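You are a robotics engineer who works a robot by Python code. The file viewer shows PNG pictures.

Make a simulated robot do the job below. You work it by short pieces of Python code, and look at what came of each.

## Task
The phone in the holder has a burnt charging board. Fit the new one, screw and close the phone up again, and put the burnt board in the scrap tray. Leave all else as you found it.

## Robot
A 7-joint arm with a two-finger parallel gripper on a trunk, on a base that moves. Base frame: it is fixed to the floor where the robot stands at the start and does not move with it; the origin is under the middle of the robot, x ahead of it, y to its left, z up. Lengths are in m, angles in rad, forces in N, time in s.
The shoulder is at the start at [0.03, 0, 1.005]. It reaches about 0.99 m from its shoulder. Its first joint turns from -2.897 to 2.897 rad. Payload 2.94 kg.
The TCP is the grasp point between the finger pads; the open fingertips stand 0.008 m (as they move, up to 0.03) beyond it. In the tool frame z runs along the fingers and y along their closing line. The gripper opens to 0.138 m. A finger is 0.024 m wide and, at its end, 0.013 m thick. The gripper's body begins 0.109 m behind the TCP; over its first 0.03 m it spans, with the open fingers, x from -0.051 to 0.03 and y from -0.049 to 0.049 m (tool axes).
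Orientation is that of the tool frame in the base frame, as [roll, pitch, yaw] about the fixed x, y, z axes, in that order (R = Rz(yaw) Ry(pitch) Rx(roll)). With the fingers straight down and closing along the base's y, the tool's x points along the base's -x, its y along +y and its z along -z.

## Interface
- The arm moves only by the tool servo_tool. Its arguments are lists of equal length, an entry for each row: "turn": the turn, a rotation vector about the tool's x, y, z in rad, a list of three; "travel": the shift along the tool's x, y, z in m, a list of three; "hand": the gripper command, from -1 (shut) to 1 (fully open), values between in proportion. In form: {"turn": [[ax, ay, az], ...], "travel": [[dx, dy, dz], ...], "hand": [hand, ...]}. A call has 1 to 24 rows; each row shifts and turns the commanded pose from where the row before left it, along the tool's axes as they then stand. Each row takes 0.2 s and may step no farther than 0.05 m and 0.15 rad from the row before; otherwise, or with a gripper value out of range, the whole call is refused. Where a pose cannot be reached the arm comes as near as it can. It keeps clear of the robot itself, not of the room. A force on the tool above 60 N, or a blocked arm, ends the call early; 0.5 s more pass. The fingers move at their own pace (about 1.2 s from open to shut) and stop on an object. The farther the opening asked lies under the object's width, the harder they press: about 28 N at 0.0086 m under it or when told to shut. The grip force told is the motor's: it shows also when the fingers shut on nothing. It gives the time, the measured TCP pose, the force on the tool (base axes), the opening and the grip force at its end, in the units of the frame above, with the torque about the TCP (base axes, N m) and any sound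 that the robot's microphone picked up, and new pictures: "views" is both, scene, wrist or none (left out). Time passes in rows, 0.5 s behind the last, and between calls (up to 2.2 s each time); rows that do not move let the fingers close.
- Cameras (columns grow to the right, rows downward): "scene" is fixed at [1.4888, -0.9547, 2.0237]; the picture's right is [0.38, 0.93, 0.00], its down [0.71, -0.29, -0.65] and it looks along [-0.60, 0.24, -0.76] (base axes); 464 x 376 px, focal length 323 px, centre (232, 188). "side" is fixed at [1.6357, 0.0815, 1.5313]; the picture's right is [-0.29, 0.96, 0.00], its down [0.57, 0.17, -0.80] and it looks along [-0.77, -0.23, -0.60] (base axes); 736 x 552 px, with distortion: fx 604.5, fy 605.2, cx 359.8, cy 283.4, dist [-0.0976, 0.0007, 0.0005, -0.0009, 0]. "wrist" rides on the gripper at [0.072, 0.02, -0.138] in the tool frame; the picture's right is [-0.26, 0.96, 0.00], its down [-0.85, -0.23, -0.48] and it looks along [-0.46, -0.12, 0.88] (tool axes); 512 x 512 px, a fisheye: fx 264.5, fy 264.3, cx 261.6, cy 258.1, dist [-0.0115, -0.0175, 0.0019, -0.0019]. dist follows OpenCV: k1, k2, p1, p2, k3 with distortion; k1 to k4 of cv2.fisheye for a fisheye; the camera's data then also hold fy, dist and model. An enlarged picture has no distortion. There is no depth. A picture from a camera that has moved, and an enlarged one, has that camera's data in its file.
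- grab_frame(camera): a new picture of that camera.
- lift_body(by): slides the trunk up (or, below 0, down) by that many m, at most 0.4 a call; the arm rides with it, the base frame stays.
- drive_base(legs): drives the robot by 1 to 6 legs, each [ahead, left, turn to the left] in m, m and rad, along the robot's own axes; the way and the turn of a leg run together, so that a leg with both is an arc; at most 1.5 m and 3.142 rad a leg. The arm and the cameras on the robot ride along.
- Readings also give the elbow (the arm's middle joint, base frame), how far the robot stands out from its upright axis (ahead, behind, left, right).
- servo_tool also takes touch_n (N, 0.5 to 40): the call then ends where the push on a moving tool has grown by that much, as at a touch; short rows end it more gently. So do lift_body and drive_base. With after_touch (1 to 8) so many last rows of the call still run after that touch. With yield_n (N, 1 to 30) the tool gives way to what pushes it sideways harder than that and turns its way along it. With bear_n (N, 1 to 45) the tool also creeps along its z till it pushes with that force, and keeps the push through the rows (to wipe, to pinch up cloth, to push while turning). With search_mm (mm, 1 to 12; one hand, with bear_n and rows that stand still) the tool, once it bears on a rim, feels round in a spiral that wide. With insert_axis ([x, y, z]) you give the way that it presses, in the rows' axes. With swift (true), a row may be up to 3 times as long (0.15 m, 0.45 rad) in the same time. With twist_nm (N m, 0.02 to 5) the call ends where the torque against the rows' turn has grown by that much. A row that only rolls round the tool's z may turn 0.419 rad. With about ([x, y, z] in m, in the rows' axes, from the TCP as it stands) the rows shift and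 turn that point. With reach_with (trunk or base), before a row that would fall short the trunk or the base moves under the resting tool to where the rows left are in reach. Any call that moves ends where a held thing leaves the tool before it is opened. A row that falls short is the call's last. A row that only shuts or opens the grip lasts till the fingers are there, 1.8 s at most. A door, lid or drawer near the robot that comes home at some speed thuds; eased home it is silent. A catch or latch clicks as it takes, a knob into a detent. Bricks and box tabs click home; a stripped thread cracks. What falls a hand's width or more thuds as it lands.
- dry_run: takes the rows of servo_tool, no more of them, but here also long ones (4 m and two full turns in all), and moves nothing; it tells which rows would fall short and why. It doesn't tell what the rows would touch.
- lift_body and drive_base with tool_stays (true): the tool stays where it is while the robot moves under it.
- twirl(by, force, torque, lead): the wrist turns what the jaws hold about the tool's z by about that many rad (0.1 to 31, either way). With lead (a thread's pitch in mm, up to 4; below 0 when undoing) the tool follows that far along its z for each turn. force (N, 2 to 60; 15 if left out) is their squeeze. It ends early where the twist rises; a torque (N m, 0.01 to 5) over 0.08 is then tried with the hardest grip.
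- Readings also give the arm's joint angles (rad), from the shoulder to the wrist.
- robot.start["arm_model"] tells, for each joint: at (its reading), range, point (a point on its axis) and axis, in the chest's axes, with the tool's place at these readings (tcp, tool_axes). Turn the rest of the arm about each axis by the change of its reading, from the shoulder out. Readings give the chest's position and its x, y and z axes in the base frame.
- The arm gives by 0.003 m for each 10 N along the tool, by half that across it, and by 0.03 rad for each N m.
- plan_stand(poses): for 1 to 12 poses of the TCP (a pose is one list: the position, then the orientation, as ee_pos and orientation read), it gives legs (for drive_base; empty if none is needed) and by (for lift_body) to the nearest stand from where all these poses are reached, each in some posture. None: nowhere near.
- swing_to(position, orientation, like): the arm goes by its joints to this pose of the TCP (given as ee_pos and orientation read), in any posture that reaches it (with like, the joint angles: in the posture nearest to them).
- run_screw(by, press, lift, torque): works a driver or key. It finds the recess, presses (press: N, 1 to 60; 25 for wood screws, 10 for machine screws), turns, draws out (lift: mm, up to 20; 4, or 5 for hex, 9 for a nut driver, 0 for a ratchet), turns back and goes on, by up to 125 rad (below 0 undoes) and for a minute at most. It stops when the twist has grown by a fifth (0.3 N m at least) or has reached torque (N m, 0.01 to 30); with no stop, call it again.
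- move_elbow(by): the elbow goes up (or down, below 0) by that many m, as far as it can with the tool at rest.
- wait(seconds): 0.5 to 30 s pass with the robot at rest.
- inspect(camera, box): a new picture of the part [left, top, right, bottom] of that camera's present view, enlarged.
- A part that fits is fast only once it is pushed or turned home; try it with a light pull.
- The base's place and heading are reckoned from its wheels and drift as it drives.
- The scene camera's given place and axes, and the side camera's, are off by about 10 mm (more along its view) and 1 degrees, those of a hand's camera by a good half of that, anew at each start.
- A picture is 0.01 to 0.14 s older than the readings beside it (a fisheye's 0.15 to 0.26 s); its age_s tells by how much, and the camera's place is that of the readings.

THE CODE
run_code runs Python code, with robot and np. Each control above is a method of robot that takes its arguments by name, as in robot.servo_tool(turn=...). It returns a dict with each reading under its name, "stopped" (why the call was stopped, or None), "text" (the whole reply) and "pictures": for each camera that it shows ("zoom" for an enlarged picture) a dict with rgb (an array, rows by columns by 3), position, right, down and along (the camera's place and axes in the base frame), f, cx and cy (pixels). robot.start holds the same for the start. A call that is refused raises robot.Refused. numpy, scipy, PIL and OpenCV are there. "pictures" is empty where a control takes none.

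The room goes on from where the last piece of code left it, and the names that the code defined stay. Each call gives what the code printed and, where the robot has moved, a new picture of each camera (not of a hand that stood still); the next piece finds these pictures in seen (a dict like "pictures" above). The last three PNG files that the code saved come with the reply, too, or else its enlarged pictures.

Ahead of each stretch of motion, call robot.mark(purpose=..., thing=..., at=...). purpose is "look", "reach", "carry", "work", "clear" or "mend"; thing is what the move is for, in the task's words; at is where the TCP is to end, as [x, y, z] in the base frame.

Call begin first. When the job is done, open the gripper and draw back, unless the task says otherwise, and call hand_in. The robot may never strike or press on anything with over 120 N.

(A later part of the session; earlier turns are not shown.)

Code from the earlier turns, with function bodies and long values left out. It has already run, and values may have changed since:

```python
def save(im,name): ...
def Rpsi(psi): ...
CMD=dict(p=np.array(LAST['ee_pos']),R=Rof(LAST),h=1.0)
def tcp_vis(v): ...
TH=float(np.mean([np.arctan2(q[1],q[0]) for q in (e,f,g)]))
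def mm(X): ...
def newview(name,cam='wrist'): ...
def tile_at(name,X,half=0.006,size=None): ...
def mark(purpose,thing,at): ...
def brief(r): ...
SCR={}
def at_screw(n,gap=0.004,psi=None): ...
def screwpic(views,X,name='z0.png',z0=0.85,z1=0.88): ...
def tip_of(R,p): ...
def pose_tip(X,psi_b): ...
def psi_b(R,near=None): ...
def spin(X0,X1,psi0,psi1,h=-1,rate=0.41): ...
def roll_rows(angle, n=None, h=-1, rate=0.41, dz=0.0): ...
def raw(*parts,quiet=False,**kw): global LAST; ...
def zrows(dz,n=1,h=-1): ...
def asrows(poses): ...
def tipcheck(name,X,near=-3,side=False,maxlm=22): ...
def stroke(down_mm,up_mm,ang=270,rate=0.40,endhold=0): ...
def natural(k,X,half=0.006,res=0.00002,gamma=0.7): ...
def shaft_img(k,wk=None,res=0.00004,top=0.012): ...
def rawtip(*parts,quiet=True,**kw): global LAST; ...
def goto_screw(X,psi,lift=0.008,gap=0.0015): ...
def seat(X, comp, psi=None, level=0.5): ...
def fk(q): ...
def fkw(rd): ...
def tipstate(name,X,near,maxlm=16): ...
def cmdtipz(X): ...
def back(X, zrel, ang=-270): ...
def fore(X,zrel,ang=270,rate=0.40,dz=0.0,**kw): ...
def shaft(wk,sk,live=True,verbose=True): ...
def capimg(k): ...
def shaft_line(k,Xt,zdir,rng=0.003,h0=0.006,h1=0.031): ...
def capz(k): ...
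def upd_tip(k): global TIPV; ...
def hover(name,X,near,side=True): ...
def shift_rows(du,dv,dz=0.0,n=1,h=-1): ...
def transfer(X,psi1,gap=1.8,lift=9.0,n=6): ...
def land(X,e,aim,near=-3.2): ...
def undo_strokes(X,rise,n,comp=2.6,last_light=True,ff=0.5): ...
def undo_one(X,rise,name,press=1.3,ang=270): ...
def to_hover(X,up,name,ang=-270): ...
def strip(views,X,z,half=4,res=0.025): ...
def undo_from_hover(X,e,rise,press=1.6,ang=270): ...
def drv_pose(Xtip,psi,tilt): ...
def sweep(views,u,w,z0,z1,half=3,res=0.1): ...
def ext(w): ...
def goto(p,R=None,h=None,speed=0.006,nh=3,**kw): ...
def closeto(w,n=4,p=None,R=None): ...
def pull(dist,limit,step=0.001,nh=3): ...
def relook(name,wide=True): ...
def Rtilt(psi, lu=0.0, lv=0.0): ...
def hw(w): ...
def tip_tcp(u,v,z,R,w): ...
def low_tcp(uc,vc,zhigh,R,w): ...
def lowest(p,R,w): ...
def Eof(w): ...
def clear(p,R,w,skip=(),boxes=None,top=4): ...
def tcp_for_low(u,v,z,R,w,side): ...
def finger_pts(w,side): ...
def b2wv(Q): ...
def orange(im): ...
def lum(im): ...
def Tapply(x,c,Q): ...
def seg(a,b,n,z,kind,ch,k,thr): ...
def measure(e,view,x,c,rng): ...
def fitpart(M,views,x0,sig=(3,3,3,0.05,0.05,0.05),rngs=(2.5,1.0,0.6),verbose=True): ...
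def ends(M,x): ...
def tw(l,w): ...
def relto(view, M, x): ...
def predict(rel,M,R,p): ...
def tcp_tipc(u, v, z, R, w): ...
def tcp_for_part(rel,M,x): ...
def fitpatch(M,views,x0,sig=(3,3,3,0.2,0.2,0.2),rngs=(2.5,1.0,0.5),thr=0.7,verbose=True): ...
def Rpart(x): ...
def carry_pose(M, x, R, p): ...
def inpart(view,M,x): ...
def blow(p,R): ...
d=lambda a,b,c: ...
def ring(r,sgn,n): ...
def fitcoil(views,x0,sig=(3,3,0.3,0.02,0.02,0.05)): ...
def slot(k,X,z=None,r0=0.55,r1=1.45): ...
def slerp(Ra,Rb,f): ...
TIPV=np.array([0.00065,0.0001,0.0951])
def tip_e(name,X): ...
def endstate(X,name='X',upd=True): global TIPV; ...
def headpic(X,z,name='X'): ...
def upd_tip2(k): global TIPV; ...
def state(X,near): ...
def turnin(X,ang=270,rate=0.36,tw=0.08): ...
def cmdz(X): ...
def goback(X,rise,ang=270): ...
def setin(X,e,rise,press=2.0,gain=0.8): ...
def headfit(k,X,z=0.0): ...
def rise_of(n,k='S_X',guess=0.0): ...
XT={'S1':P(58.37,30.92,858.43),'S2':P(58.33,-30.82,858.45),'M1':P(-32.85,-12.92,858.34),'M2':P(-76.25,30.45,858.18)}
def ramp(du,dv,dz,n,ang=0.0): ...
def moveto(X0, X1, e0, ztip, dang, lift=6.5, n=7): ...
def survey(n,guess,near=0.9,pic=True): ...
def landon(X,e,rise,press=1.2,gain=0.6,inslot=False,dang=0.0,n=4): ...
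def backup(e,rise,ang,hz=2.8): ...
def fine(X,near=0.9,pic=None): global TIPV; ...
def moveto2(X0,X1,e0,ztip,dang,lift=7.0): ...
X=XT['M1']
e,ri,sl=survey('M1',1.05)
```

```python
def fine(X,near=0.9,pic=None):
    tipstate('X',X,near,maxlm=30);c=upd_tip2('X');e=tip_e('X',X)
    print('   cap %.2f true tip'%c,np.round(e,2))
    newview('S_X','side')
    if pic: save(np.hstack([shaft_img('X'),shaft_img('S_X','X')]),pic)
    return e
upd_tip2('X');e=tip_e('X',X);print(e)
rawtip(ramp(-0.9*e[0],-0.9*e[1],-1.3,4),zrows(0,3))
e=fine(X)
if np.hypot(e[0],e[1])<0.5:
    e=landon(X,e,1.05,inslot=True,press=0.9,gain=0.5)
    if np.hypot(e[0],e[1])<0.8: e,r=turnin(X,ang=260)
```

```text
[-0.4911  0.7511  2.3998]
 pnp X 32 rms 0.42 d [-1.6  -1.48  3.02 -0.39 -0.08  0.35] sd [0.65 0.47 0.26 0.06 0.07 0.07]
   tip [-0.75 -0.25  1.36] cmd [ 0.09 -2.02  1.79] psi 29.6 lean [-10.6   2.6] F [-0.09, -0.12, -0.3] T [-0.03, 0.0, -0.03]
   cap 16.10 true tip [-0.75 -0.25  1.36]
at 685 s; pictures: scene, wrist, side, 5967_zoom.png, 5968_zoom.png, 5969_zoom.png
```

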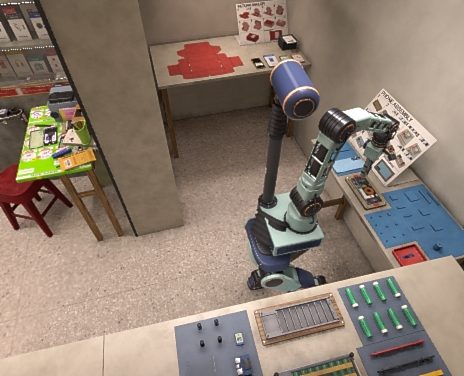

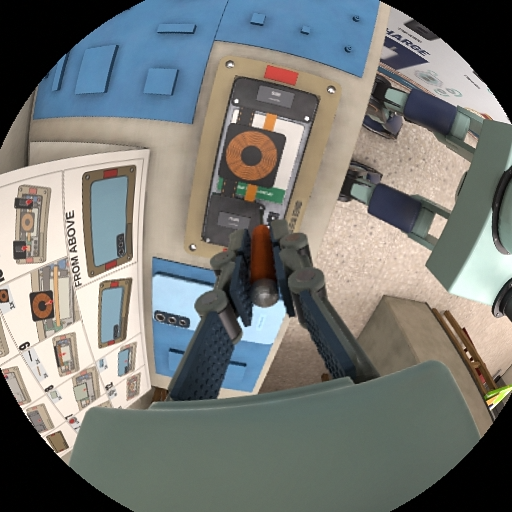

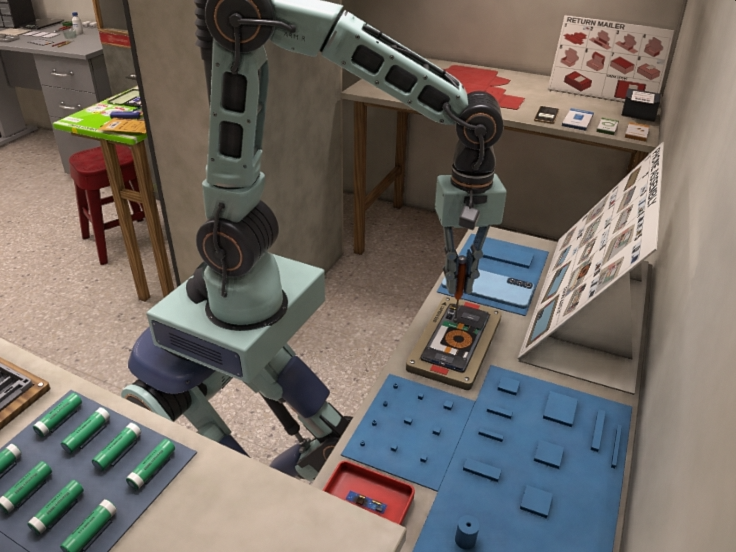

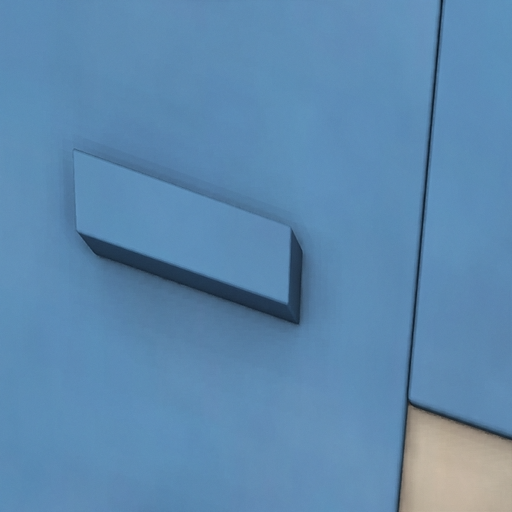

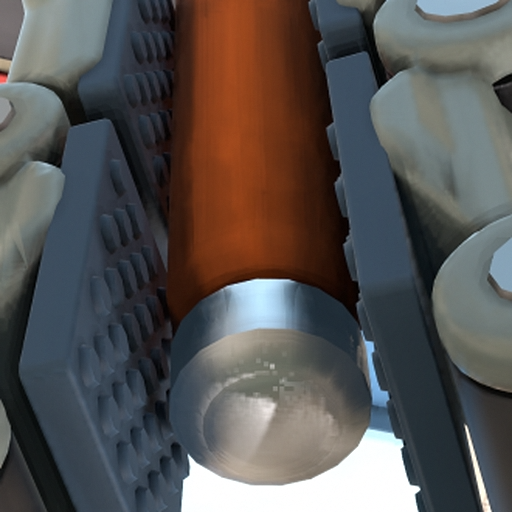

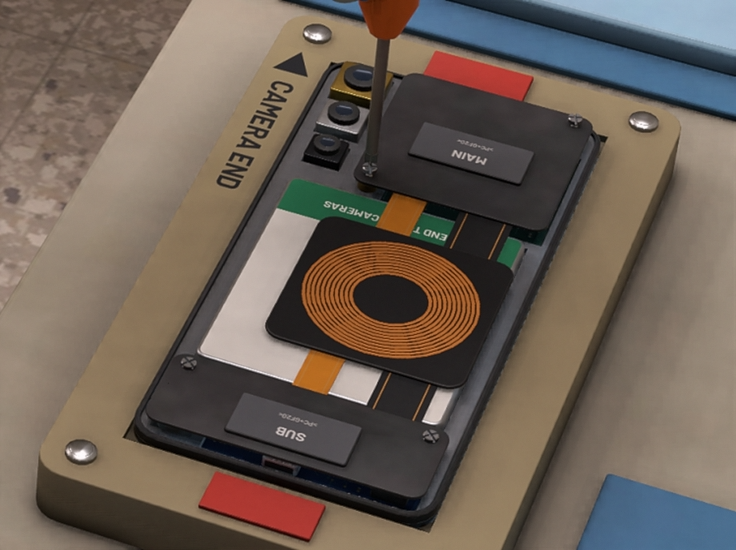

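```python
rawtip(ramp(0.8,0.2,-0.4,4),ramp(0,0,-2.4,3),zrows(0,3))
e=fine(X,pic='a.png')
if np.hypot(e[0],e[1])<0.7:
    e,r=turnin(X,ang=260)
    backup(e,0.8,295)
    e,ri,sl=survey('M1',0.8)
```

```text
pnp X 34 rms 0.52 d [-1.42 -1.98  2.16 -0.83 -0.37 -0.51] sd [0.64 0.45 0.26 0.06 0.07 0.07]
   tip [1.04 0.02 0.38] cmd [ 0.89 -1.82 -1.01] psi 29.6 lean [-10.9   4.4] F [-0.34, -0.03, 2.81] T [0.03, -0.03, 0.0]
   cap 16.10 true tip [1.04 0.02 0.38]
X e1 in tool [ 0.259 -0.966 -0.   ] view dir deg -166.5 slope 2.95
S_X e1 in tool [ 0.285 -0.959  0.   ] view dir deg -167.2 slope 0.8
at 687 s; pictures: scene, wrist, side, a.png
```

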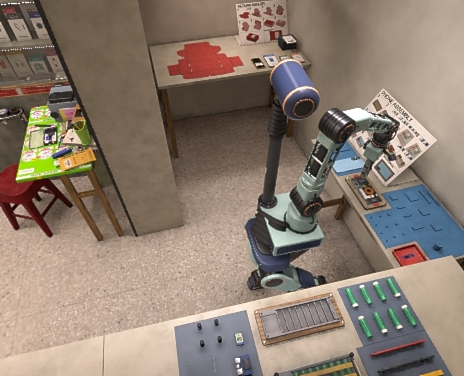

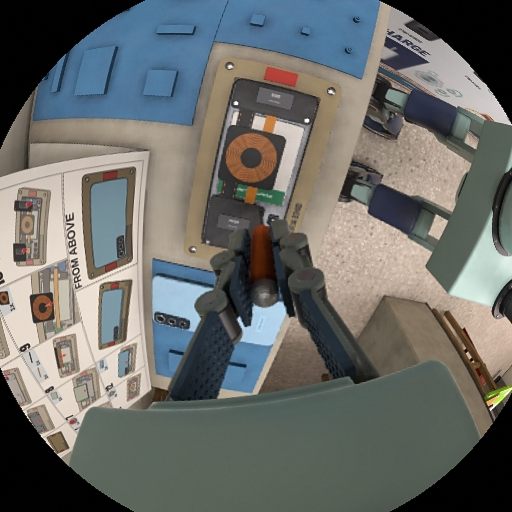

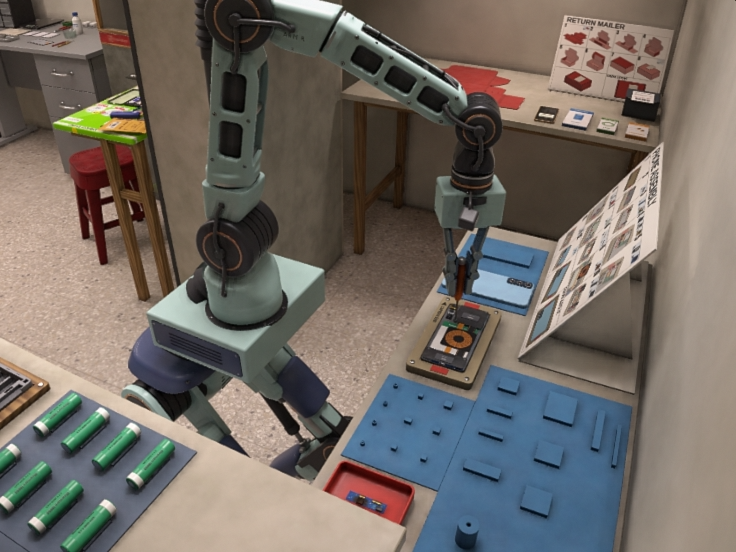

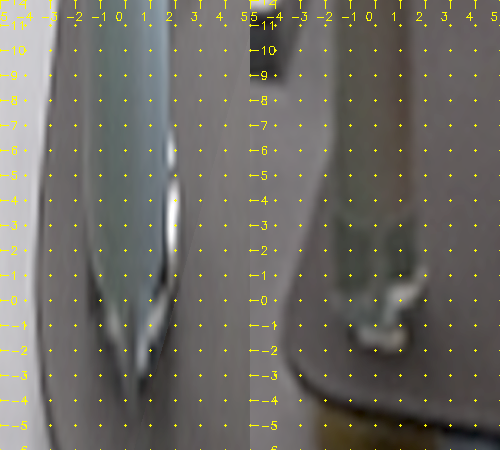

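```python
rawtip(ramp(-0.7,0,-0.2,1))
e,r=turnin(X,ang=260)
backup(e,0.8,295)
e,ri,sl=survey('M1',0.8)
```

```text
pnp X 17 rms 0.89 d [-0.11  0.12  0.9   0.24 -0.24 -0.27] sd [1.22 1.24 0.33 0.14 0.14 0.09]
   tip [-0.01 -0.23 -0.74] cmd [ 0.19 -1.82 -1.47] psi -230.2 lean [-4.4  7.4] F [1.59, 0.8, 0.15] T [0.06, -0.19, 0.0]
   cap 16.20 x 2.78 true tip [-0.05 -0.17 -0.74]
   in-slot [ 2.88  0.25 94.36]
 pnp X 29 rms 0.79 d [ 0.28 -2.02  0.33 -0.47 -0.42 -1.06] sd [0.87 0.56 0.28 0.08 0.1  0.09]
   tip [-0.26 -0.25  3.43] cmd [ 0.18 -1.79  2.92] psi 64.7 lean [-6.2  4.5] F [-0.04, -0.01, -0.35] T [0.0, -0.03, 0.02]
   cap 16.20 true tip [-0.26 -0.25  3.43]
   M1 rise 0.77 side 0.06 slot 33.2 (q 0.39)
X e1 in tool [ 0.259 -0.966 -0.   ] view dir deg -131.7 slope 3.04
S_X e1 in tool [ 0.784 -0.621  0.   ] view dir deg -167.2 slope 0.79
at 694 s; pictures: scene, wrist, side, a.png
```

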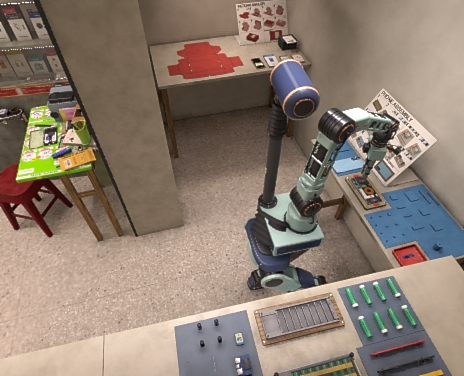

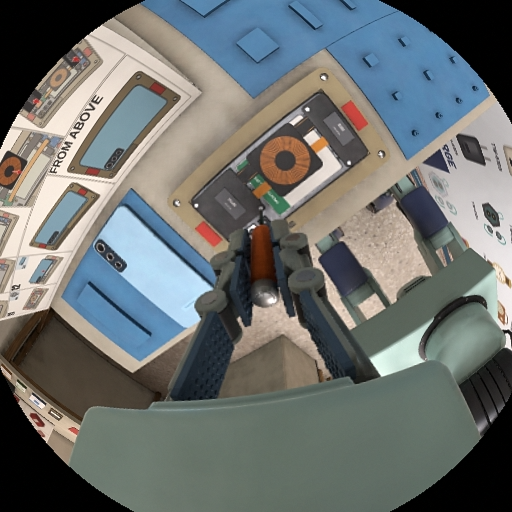

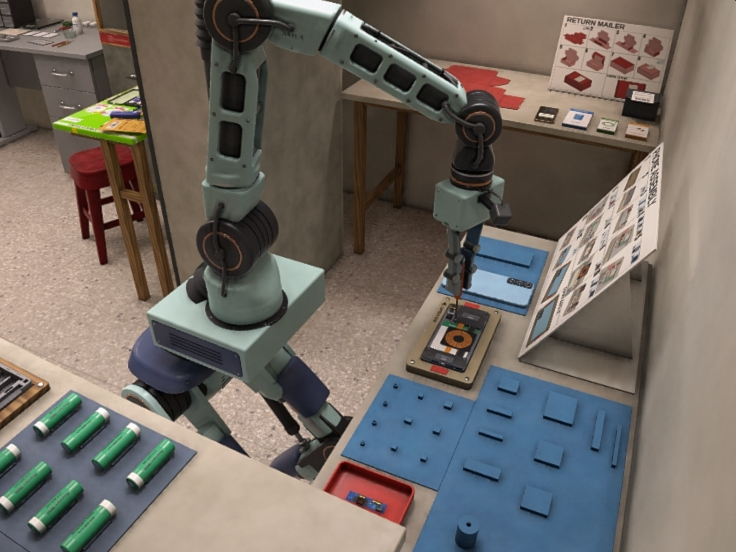

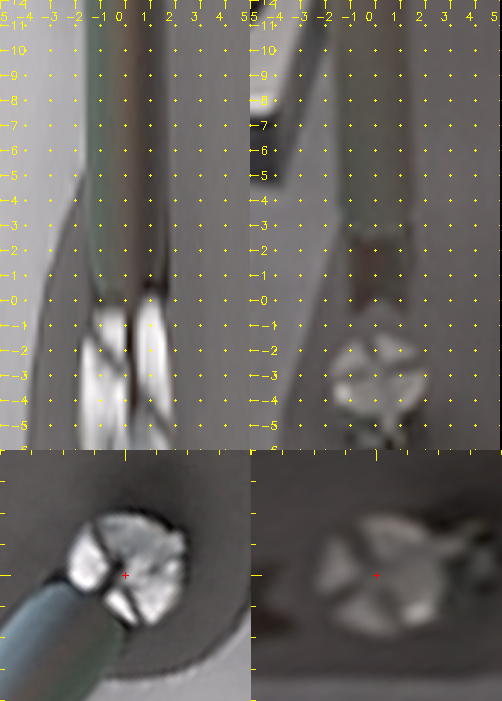

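```python
e=landon(X,e,0.78,inslot=False,press=1.6,gain=0.4)
if np.hypot(e[0],e[1])<1.1:
    e,r=turnin(X,ang=295)
    backup(e,0.5,295)
    e,ri,sl=survey('M1',0.5)
```

```text
pnp X 29 rms 0.91 d [-1.77 -1.32  2.16  0.25 -0.03 -0.27] sd [0.87 0.56 0.29 0.08 0.09 0.09]
   tip [0.08 0.83 0.19] cmd [ 0.28 -1.69 -1.93] psi 64.7 lean [-7.1  4.5] F [0.04, -0.47, 3.59] T [0.0, -0.04, -0.03]
   cap 16.20 true tip [0.08 0.83 0.19]
 pnp X 17 rms 0.90 d [ 1.06 -1.37  3.21  0.01 -0.12  0.57] sd [1.22 1.25 0.33 0.14 0.14 0.09]
   tip [-0.08 -0.41 -0.04] cmd [ 0.28 -1.68 -2.21] psi -230.5 lean [-8.7  2.8] F [0.53, -0.38, 2.36] T [-0.02, 0.0, 0.0]
   cap 16.25 x 2.81 true tip [-0.1  -0.38 -0.04]
   in-slot [ 3.05  0.42 95.06]
 pnp X 32 rms 0.69 d [-9.36  2.87  0.82 -1.26  0.11  0.19] sd [0.75 0.51 0.24 0.07 0.09 0.07]
   tip [-0.06 -0.2   2.99] cmd [ 0.3  -1.67  1.92] psi 64.3 lean [-10.2  -1.2] F [0.24, 0.18, -0.45] T [0.06, 0.02, 0.0]
   cap 16.20 true tip [-0.07 -0.23  2.99]
   M1 rise 0.49 side 0.06 slot 26.4 (q 0.49)
X e1 in tool [ 0.259 -0.966 -0.   ] view dir deg -131.9 slope 2.97
S_X e1 in tool [ 0.783 -0.622 -0.   ] view dir deg -167.2 slope 0.79
at 703 s; pictures: scene, wrist, side, a.png
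```

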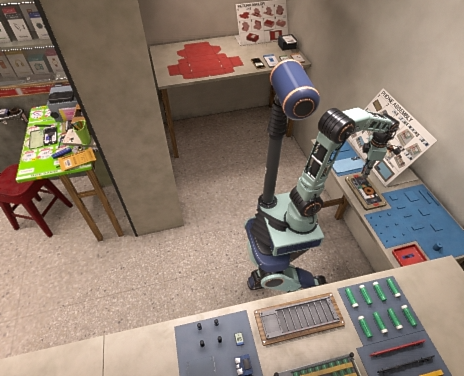

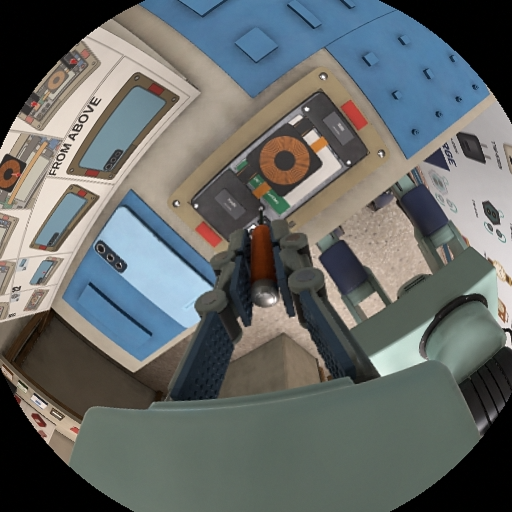

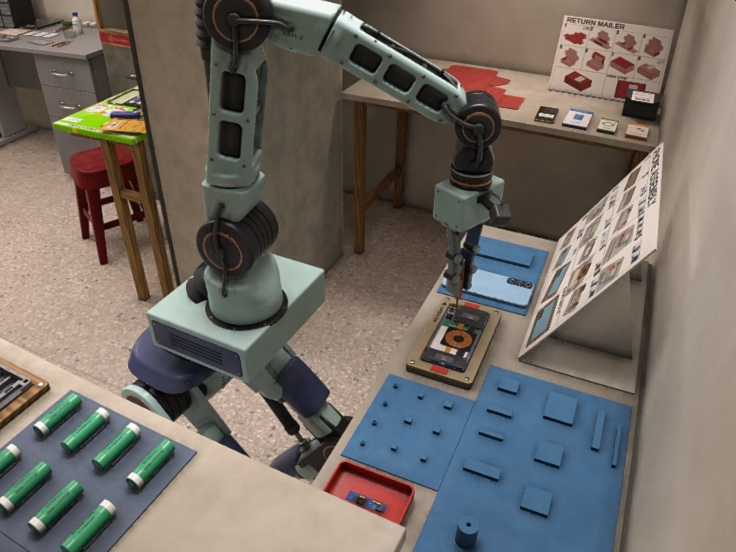

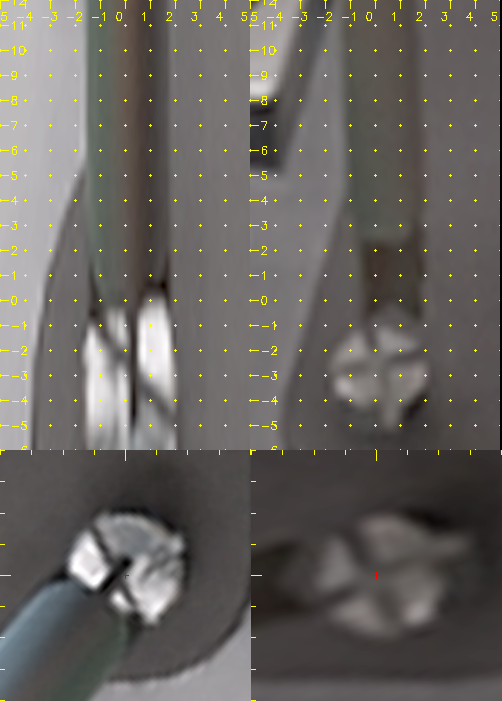

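```python
import inspect
mark('work','screw of the main plate',X+np.array([0,0,0.095]))
e=landon(X,e,0.49,inslot=False,press=1.6,gain=0.5)
if np.hypot(e[0],e[1])<1.1:
    e,r=turnin(X,ang=290)
    backup(e,0.25,290)
    e,ri,sl=survey('M1',0.25)
```

```text
pnp X 29 rms 0.68 d [-0.8  -0.87  1.13 -0.84  0.49 -0.28] sd [0.81 0.53 0.26 0.07 0.09 0.08]
   tip [-0.03  0.5  -0.18] cmd [ 0.32 -1.59 -2.79] psi 64.4 lean [-7.7  7.5] F [-0.02, -0.5, 4.99] T [0.0, 0.0, 0.0]
   cap 16.20 true tip [-0.03  0.5  -0.18]
 pnp X 18 rms 0.93 d [-0.79 -2.05  3.82  0.42  0.8   0.63] sd [1.2  1.25 0.31 0.14 0.14 0.08]
   tip [-0.42  0.16 -0.49] cmd [ 0.32 -1.59 -3.07] psi -225.1 lean [-8.   4.3] F [-0.57, -0.67, 4.56] T [-0.04, 0.07, 0.0]
   cap 16.30 x 2.85 true tip [-0.47  0.21 -0.49]
   in-slot [ 2.38  0.28 94.61]
 pnp X 29 rms 0.78 d [-1.23 -0.14 -0.96  0.24  0.25 -0.07] sd [0.86 0.56 0.28 0.08 0.1  0.09]
   tip [0.76 0.85 2.81] cmd [ 0.31 -1.56  1.99] psi 64.6 lean [-6.4  3.7] F [0.32, 0.28, -0.3] T [0.05, 0.0, 0.0]
   cap 16.30 true tip [0.76 0.85 2.81]
   M1 rise 0.25 side 0.07 slot 31.4 (q 0.27)
X e1 in tool [ 0.259 -0.966 -0.   ] view dir deg -131.7 slope 3.04
S_X e1 in tool [ 0.784 -0.621  0.   ] view dir deg -167.3 slope 0.79
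at 713 s; pictures: scene, wrist, side, a.png
```

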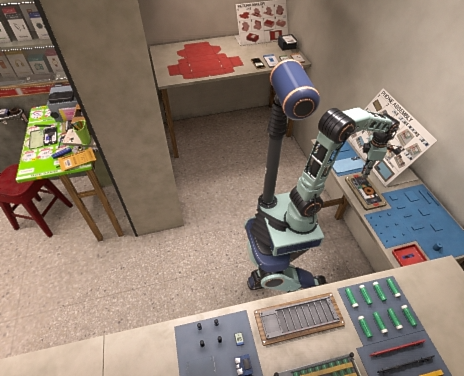

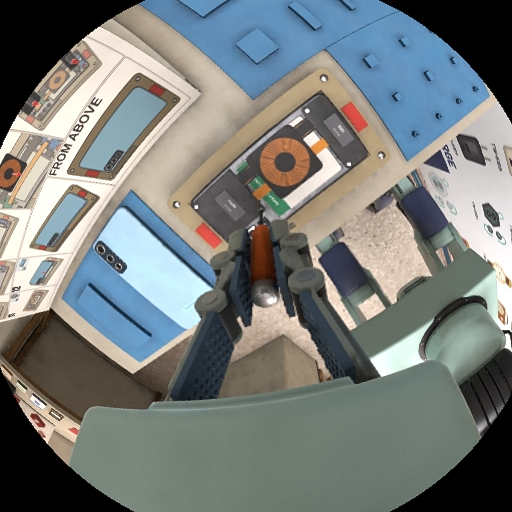

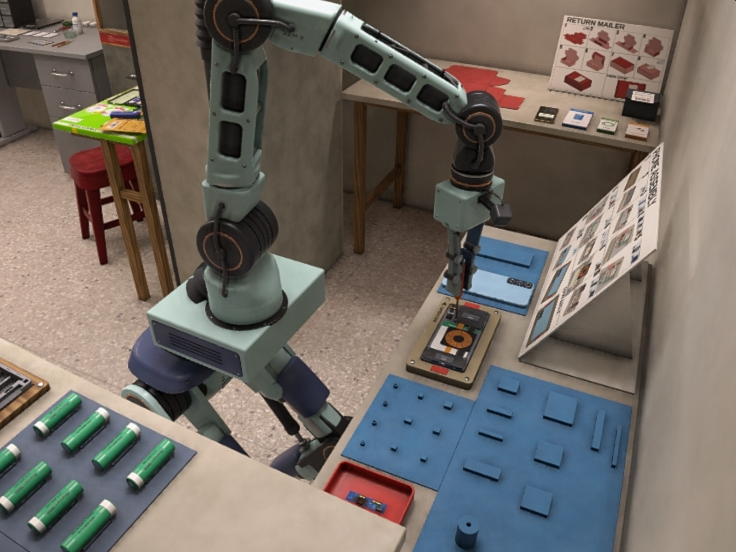

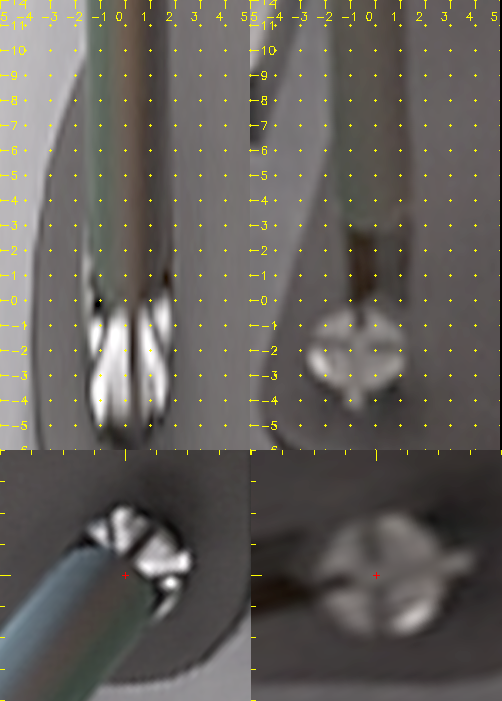

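```python
e=landon(X,e,0.25,inslot=False,press=1.6,gain=0.6)
print(e)
```

```text
pnp X 29 rms 0.76 d [-0.37 -0.42  3.23 -0.99 -0.42  0.  ] sd [0.85 0.54 0.28 0.08 0.09 0.09]
   tip [ 0.46  0.   -0.33] cmd [-0.14 -2.06 -2.77] psi 64.6 lean [-6.3  4.8] F [-0.27, -0.31, 4.57] T [-0.02, 0.0, 0.0]
   cap 16.25 true tip [ 0.44 -0.03 -0.33]
[ 0.4419 -0.0279 -0.3326]
at 714 s; pictures: scene, wrist, side, 6205_zoom.png, 6206_zoom.png, 6207_zoom.png
```

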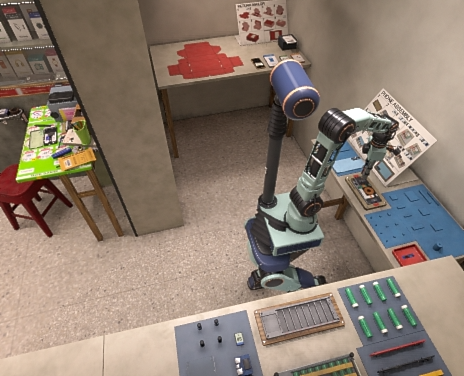

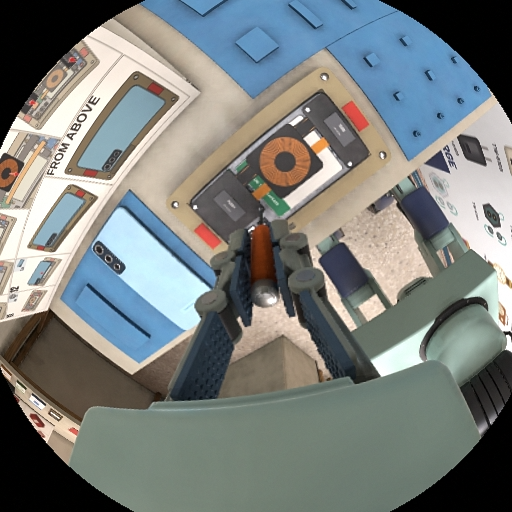

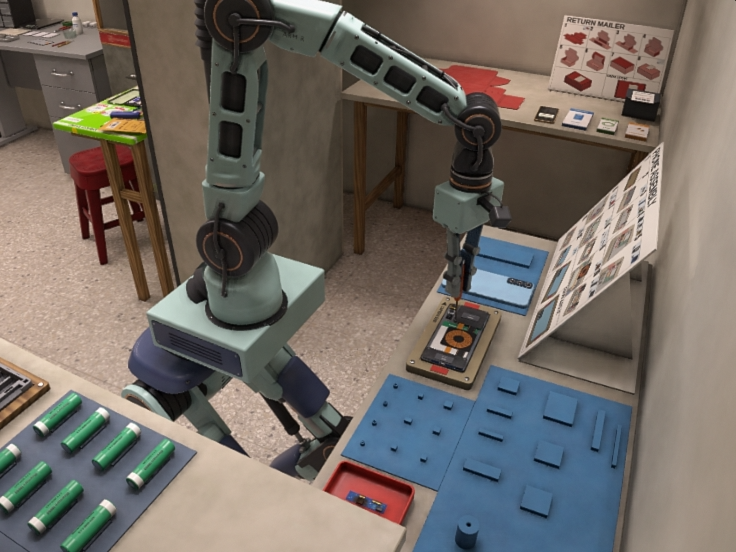

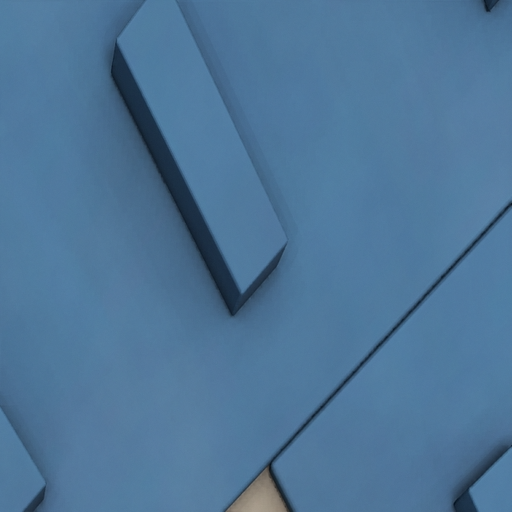

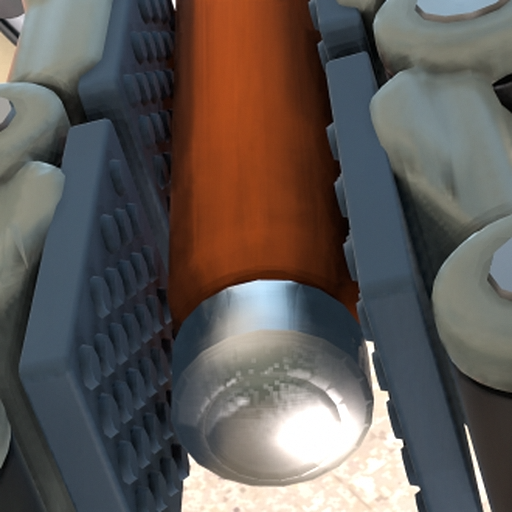

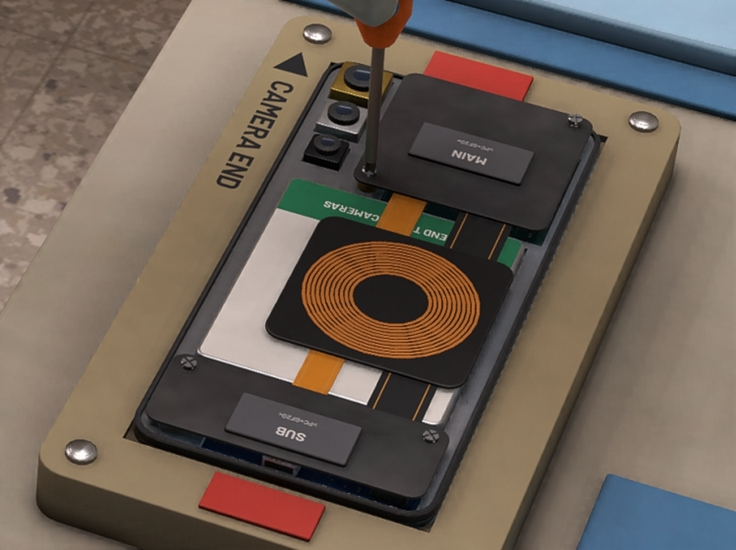

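```python
r=rawtip(roll_rows(np.radians(-225),rate=0.36,dz=0.00035*225/360),roll_rows(np.radians(-68),n=10,dz=0.00035*68/360),zrows(0,3),twist_nm=0.06)
e=state(X,-3.5);Rt,pt=tcp_vis('X');print('   in-slot',np.round(Rt.T@(X-pt)*1000,2))
save(shaft_img('X'),'a.png')
```

```text
pnp X 17 rms 0.91 d [ 0.34 -0.98  2.34  0.5   0.73  0.17] sd [1.17 1.21 0.3  0.13 0.14 0.08]
   tip [-0.24 -0.75 -0.65] cmd [-0.16 -2.1  -3.06] psi -228.6 lean [-6.6  5.1] F [-0.26, -0.08, 3.23] T [0.01, 0.09, 0.0]
   cap 16.25 x 2.81 true tip [-0.24 -0.75 -0.65]
   in-slot [ 3.23  0.78 94.45]
X e1 in tool [ 0.259 -0.966  0.   ] view dir deg -64.3 slope 3.13
at 719 s; pictures: scene, wrist, side, a.png
```

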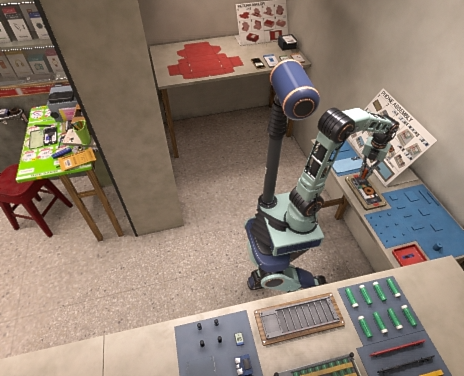

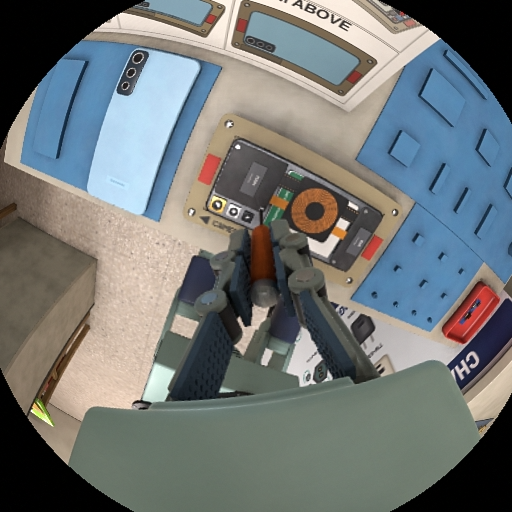

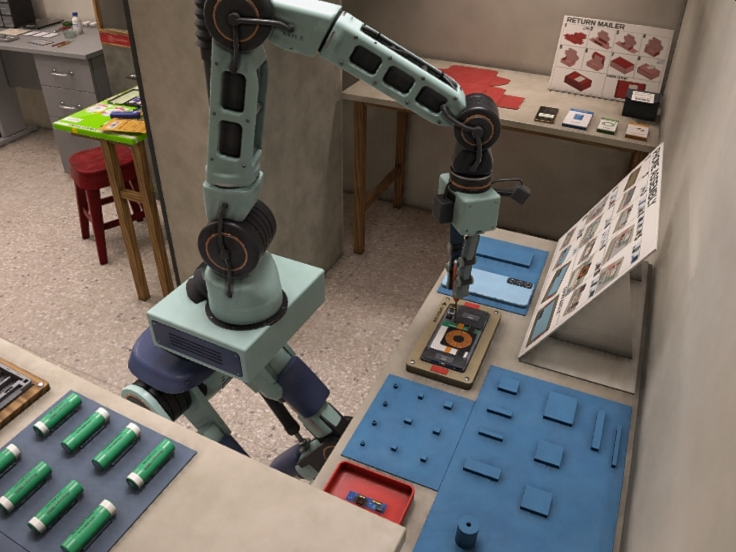

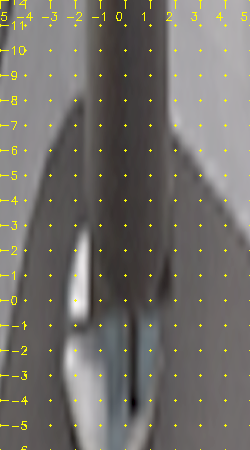

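```python
backup(e,0.0,92,hz=2.5)
e,ri,sl=survey('M1',0.0,near=-2.3)
```

```text
pnp X 32 rms 0.71 d [-1.47 -1.92  3.89 -0.8  -0.2   0.19] sd [0.74 0.49 0.28 0.06 0.08 0.1 ]
   tip [-0.71 -2.29  2.13] cmd [-0.12 -2.11  1.17] psi -136.2 lean [-6.7  0.4] F [0.32, 0.04, -0.49] T [0.0, -0.01, 0.0]
   cap 16.35 true tip [-0.76 -2.34  2.13]
   M1 rise 0.02 side 0.08 slot 38.7 (q 0.26)
X e1 in tool [ 0.259 -0.966 -0.   ] view dir deg 29.4 slope 3.11
S_X e1 in tool [-0.513  0.859 -0.   ] view dir deg -167.1 slope 0.79
at 721 s; pictures: scene, wrist, side, a.png
```

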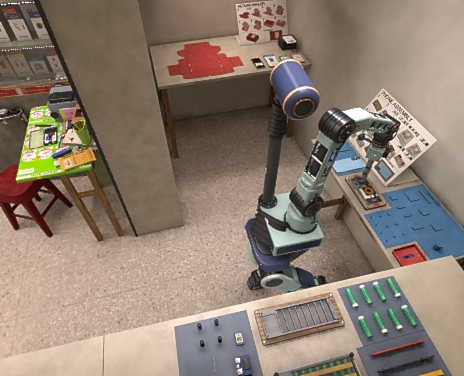

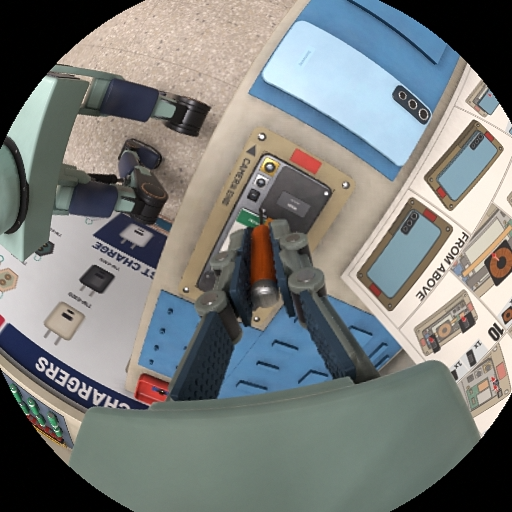

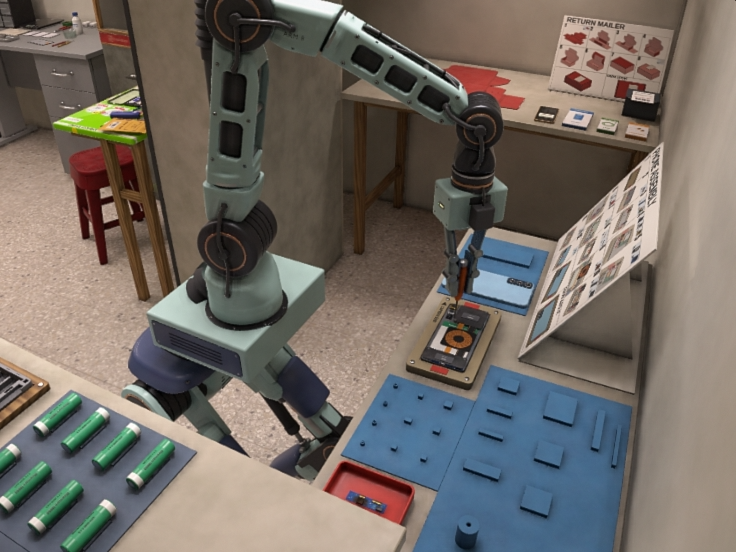

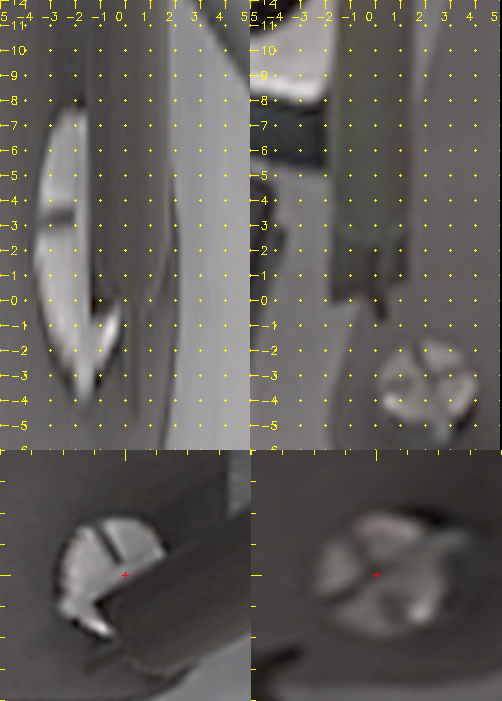

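```python
rawtip(ramp(0.65,2.0,-1.3,5,ang=4),zrows(0,3))
e=fine(X,-2.3,'a.png')
```

```text
pnp X 34 rms 0.70 d [-0.36 -1.9   2.6   0.28 -0.92  0.29] sd [0.63 0.46 0.25 0.06 0.06 0.09]
   tip [0.01 0.41 1.26] cmd [ 0.42 -0.14 -0.13] psi -132.2 lean [-7.2  1.2] F [-0.09, 0.26, -0.69] T [-0.02, 0.03, -0.01]
   cap 16.30 true tip [0.04 0.43 1.26]
X e1 in tool [ 0.259 -0.966 -0.   ] view dir deg 33.7 slope 3.11
S_X e1 in tool [-0.574  0.819 -0.   ] view dir deg -167.3 slope 0.8
at 723 s; pictures: scene, wrist, side, a.png
```

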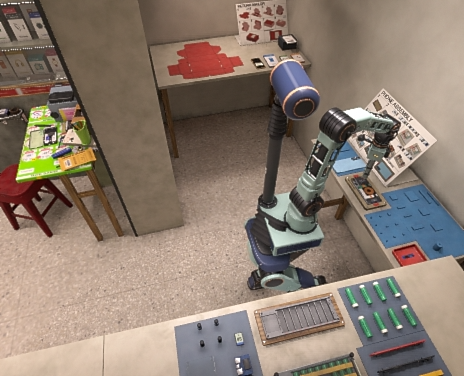

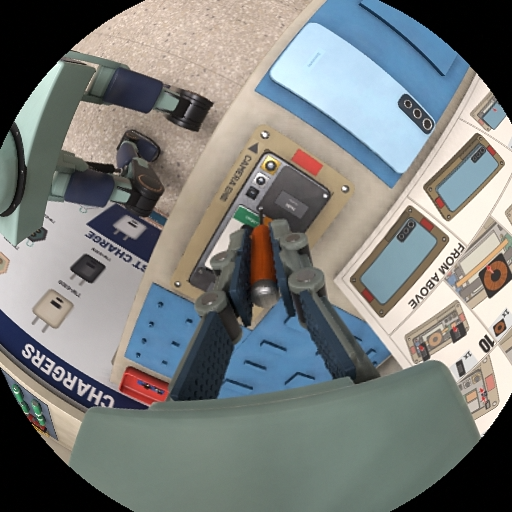

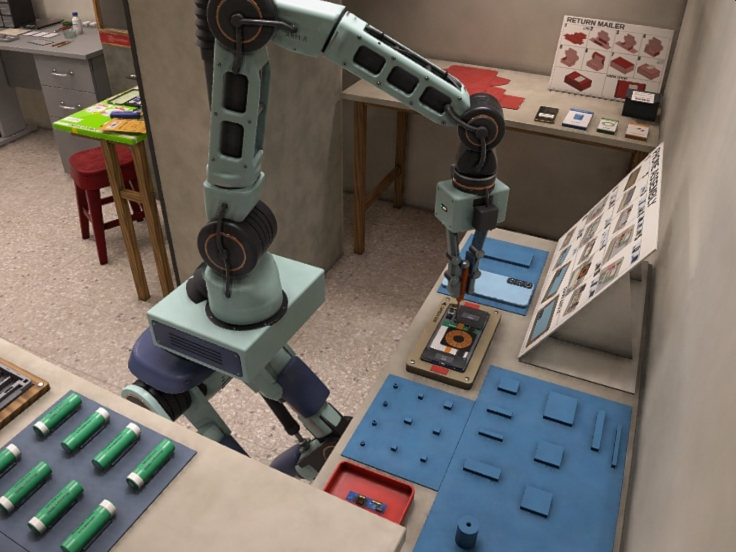

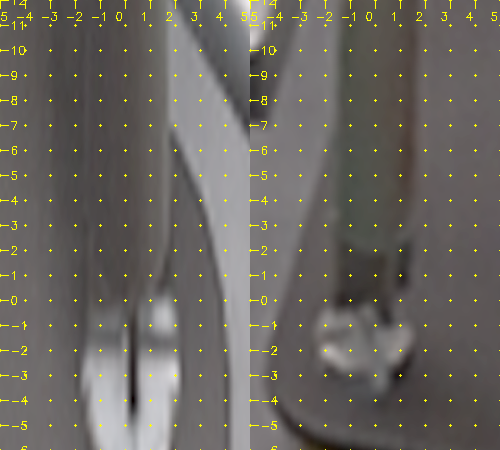

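```python
rawtip(ramp(-0.02,-0.3,-1.6,4),zrows(0,3))
e=fine(X,-2.3,'a.png')
```

```text
pnp X 31 rms 0.73 d [-0.83 -3.38  1.95  0.15  0.64 -0.58] sd [0.79 0.52 0.28 0.06 0.08 0.1 ]
   tip [ 0.06  0.49 -0.3 ] cmd [ 0.42 -0.42 -1.73] psi -132.2 lean [-6.8  1. ] F [-0.19, -0.22, -0.3] T [0.02, 0.01, 0.01]
   cap 16.30 true tip [ 0.06  0.49 -0.3 ]
X e1 in tool [ 0.259 -0.966 -0.   ] view dir deg 33.6 slope 3.1
S_X e1 in tool [-0.573  0.819 -0.   ] view dir deg -167.3 slope 0.8
at 724 s; pictures: scene, wrist, side, a.png
```

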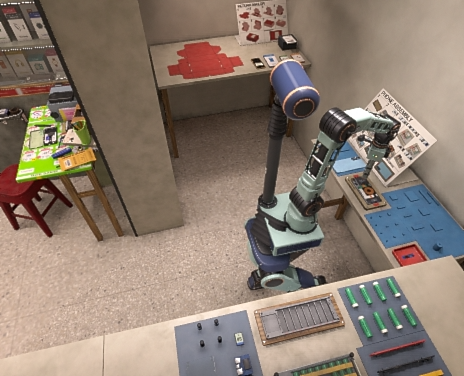

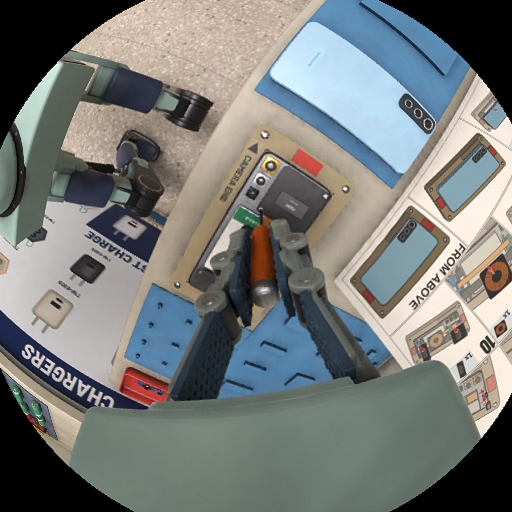

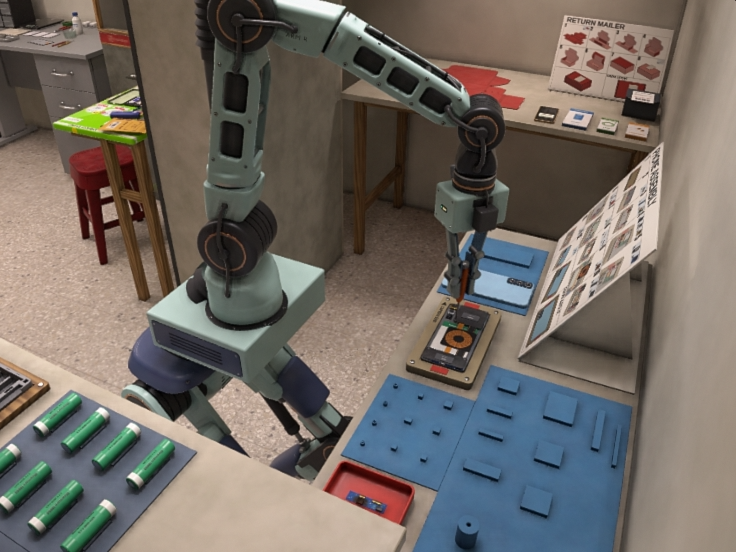

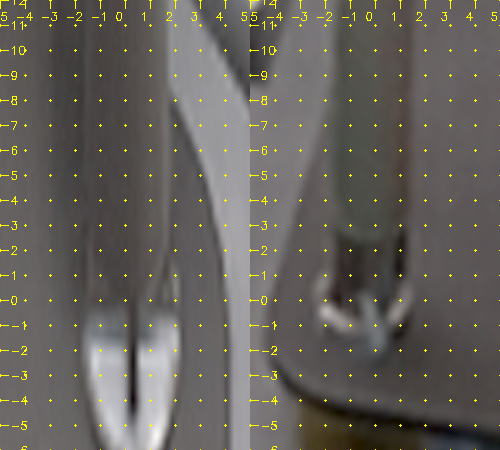

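```python
rawtip(ramp(-0.03,-0.45,0,3),zrows(0,3))
e=fine(X,-2.3,'a.png')
```

```text
pnp X 31 rms 0.69 d [-0.73 -3.35  2.01  0.16  0.61 -0.62] sd [0.78 0.52 0.28 0.06 0.08 0.1 ]
   tip [ 0.06  0.52 -0.33] cmd [ 0.39 -0.87 -1.73] psi -132.2 lean [-6.8  1. ] F [0.15, 0.06, -0.26] T [0.01, -0.01, 0.0]
   cap 16.30 true tip [ 0.06  0.52 -0.33]
X e1 in tool [ 0.259 -0.966 -0.   ] view dir deg 33.6 slope 3.1
S_X e1 in tool [-0.573  0.819  0.   ] view dir deg -167.3 slope 0.8
at 726 s; pictures: scene, wrist, side, a.png
```

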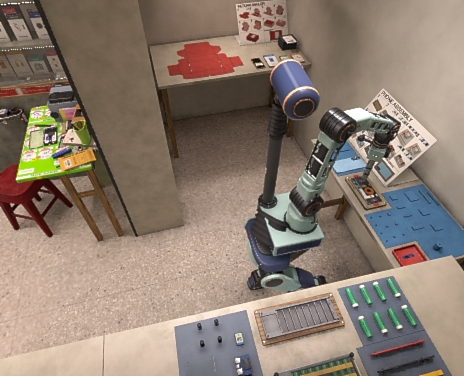

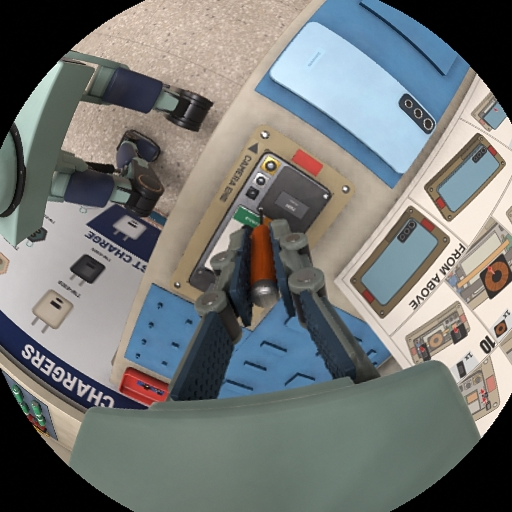

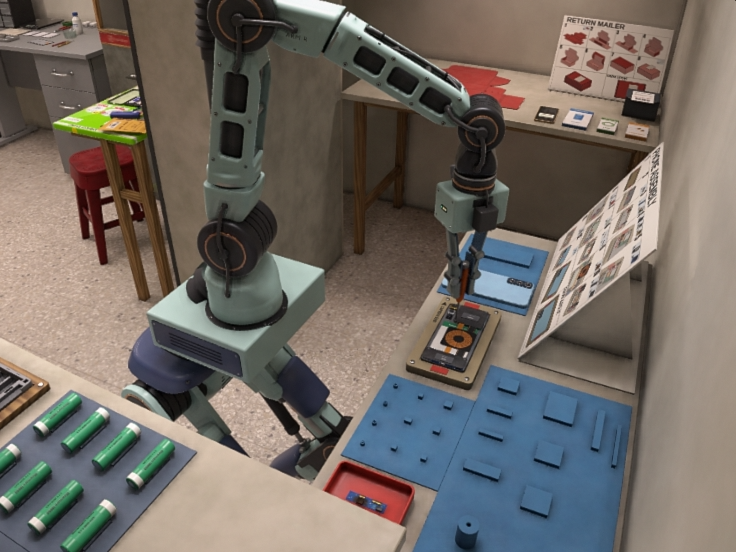

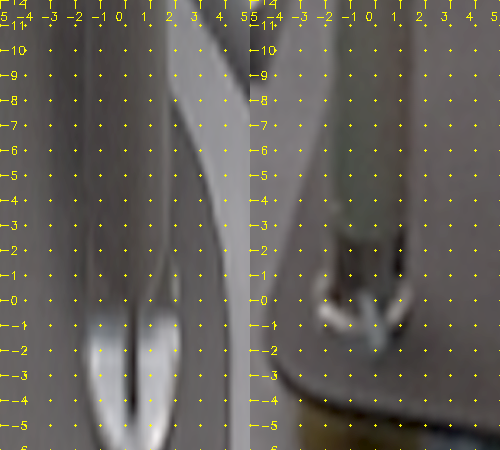

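```python
rawtip(ramp(0.0,-0.6,0,3),zrows(0,3))
e=fine(X,-2.3,'a.png')
```

```text
pnp X 31 rms 0.67 d [ 0.59 -1.87  2.75 -0.51 -0.12  0.62] sd [0.78 0.53 0.28 0.06 0.08 0.11]
   tip [-0.23 -0.52 -0.42] cmd [ 0.39 -1.47 -1.73] psi -132.2 lean [-7.3  0.9] F [0.34, -0.2, -0.33] T [-0.01, 0.02, 0.03]
   cap 16.30 true tip [-0.23 -0.52 -0.42]
X e1 in tool [ 0.259 -0.966  0.   ] view dir deg 33.6 slope 3.11
S_X e1 in tool [-0.573  0.82   0.   ] view dir deg -167.2 slope 0.8
at 727 s; pictures: scene, wrist, side, a.png
```

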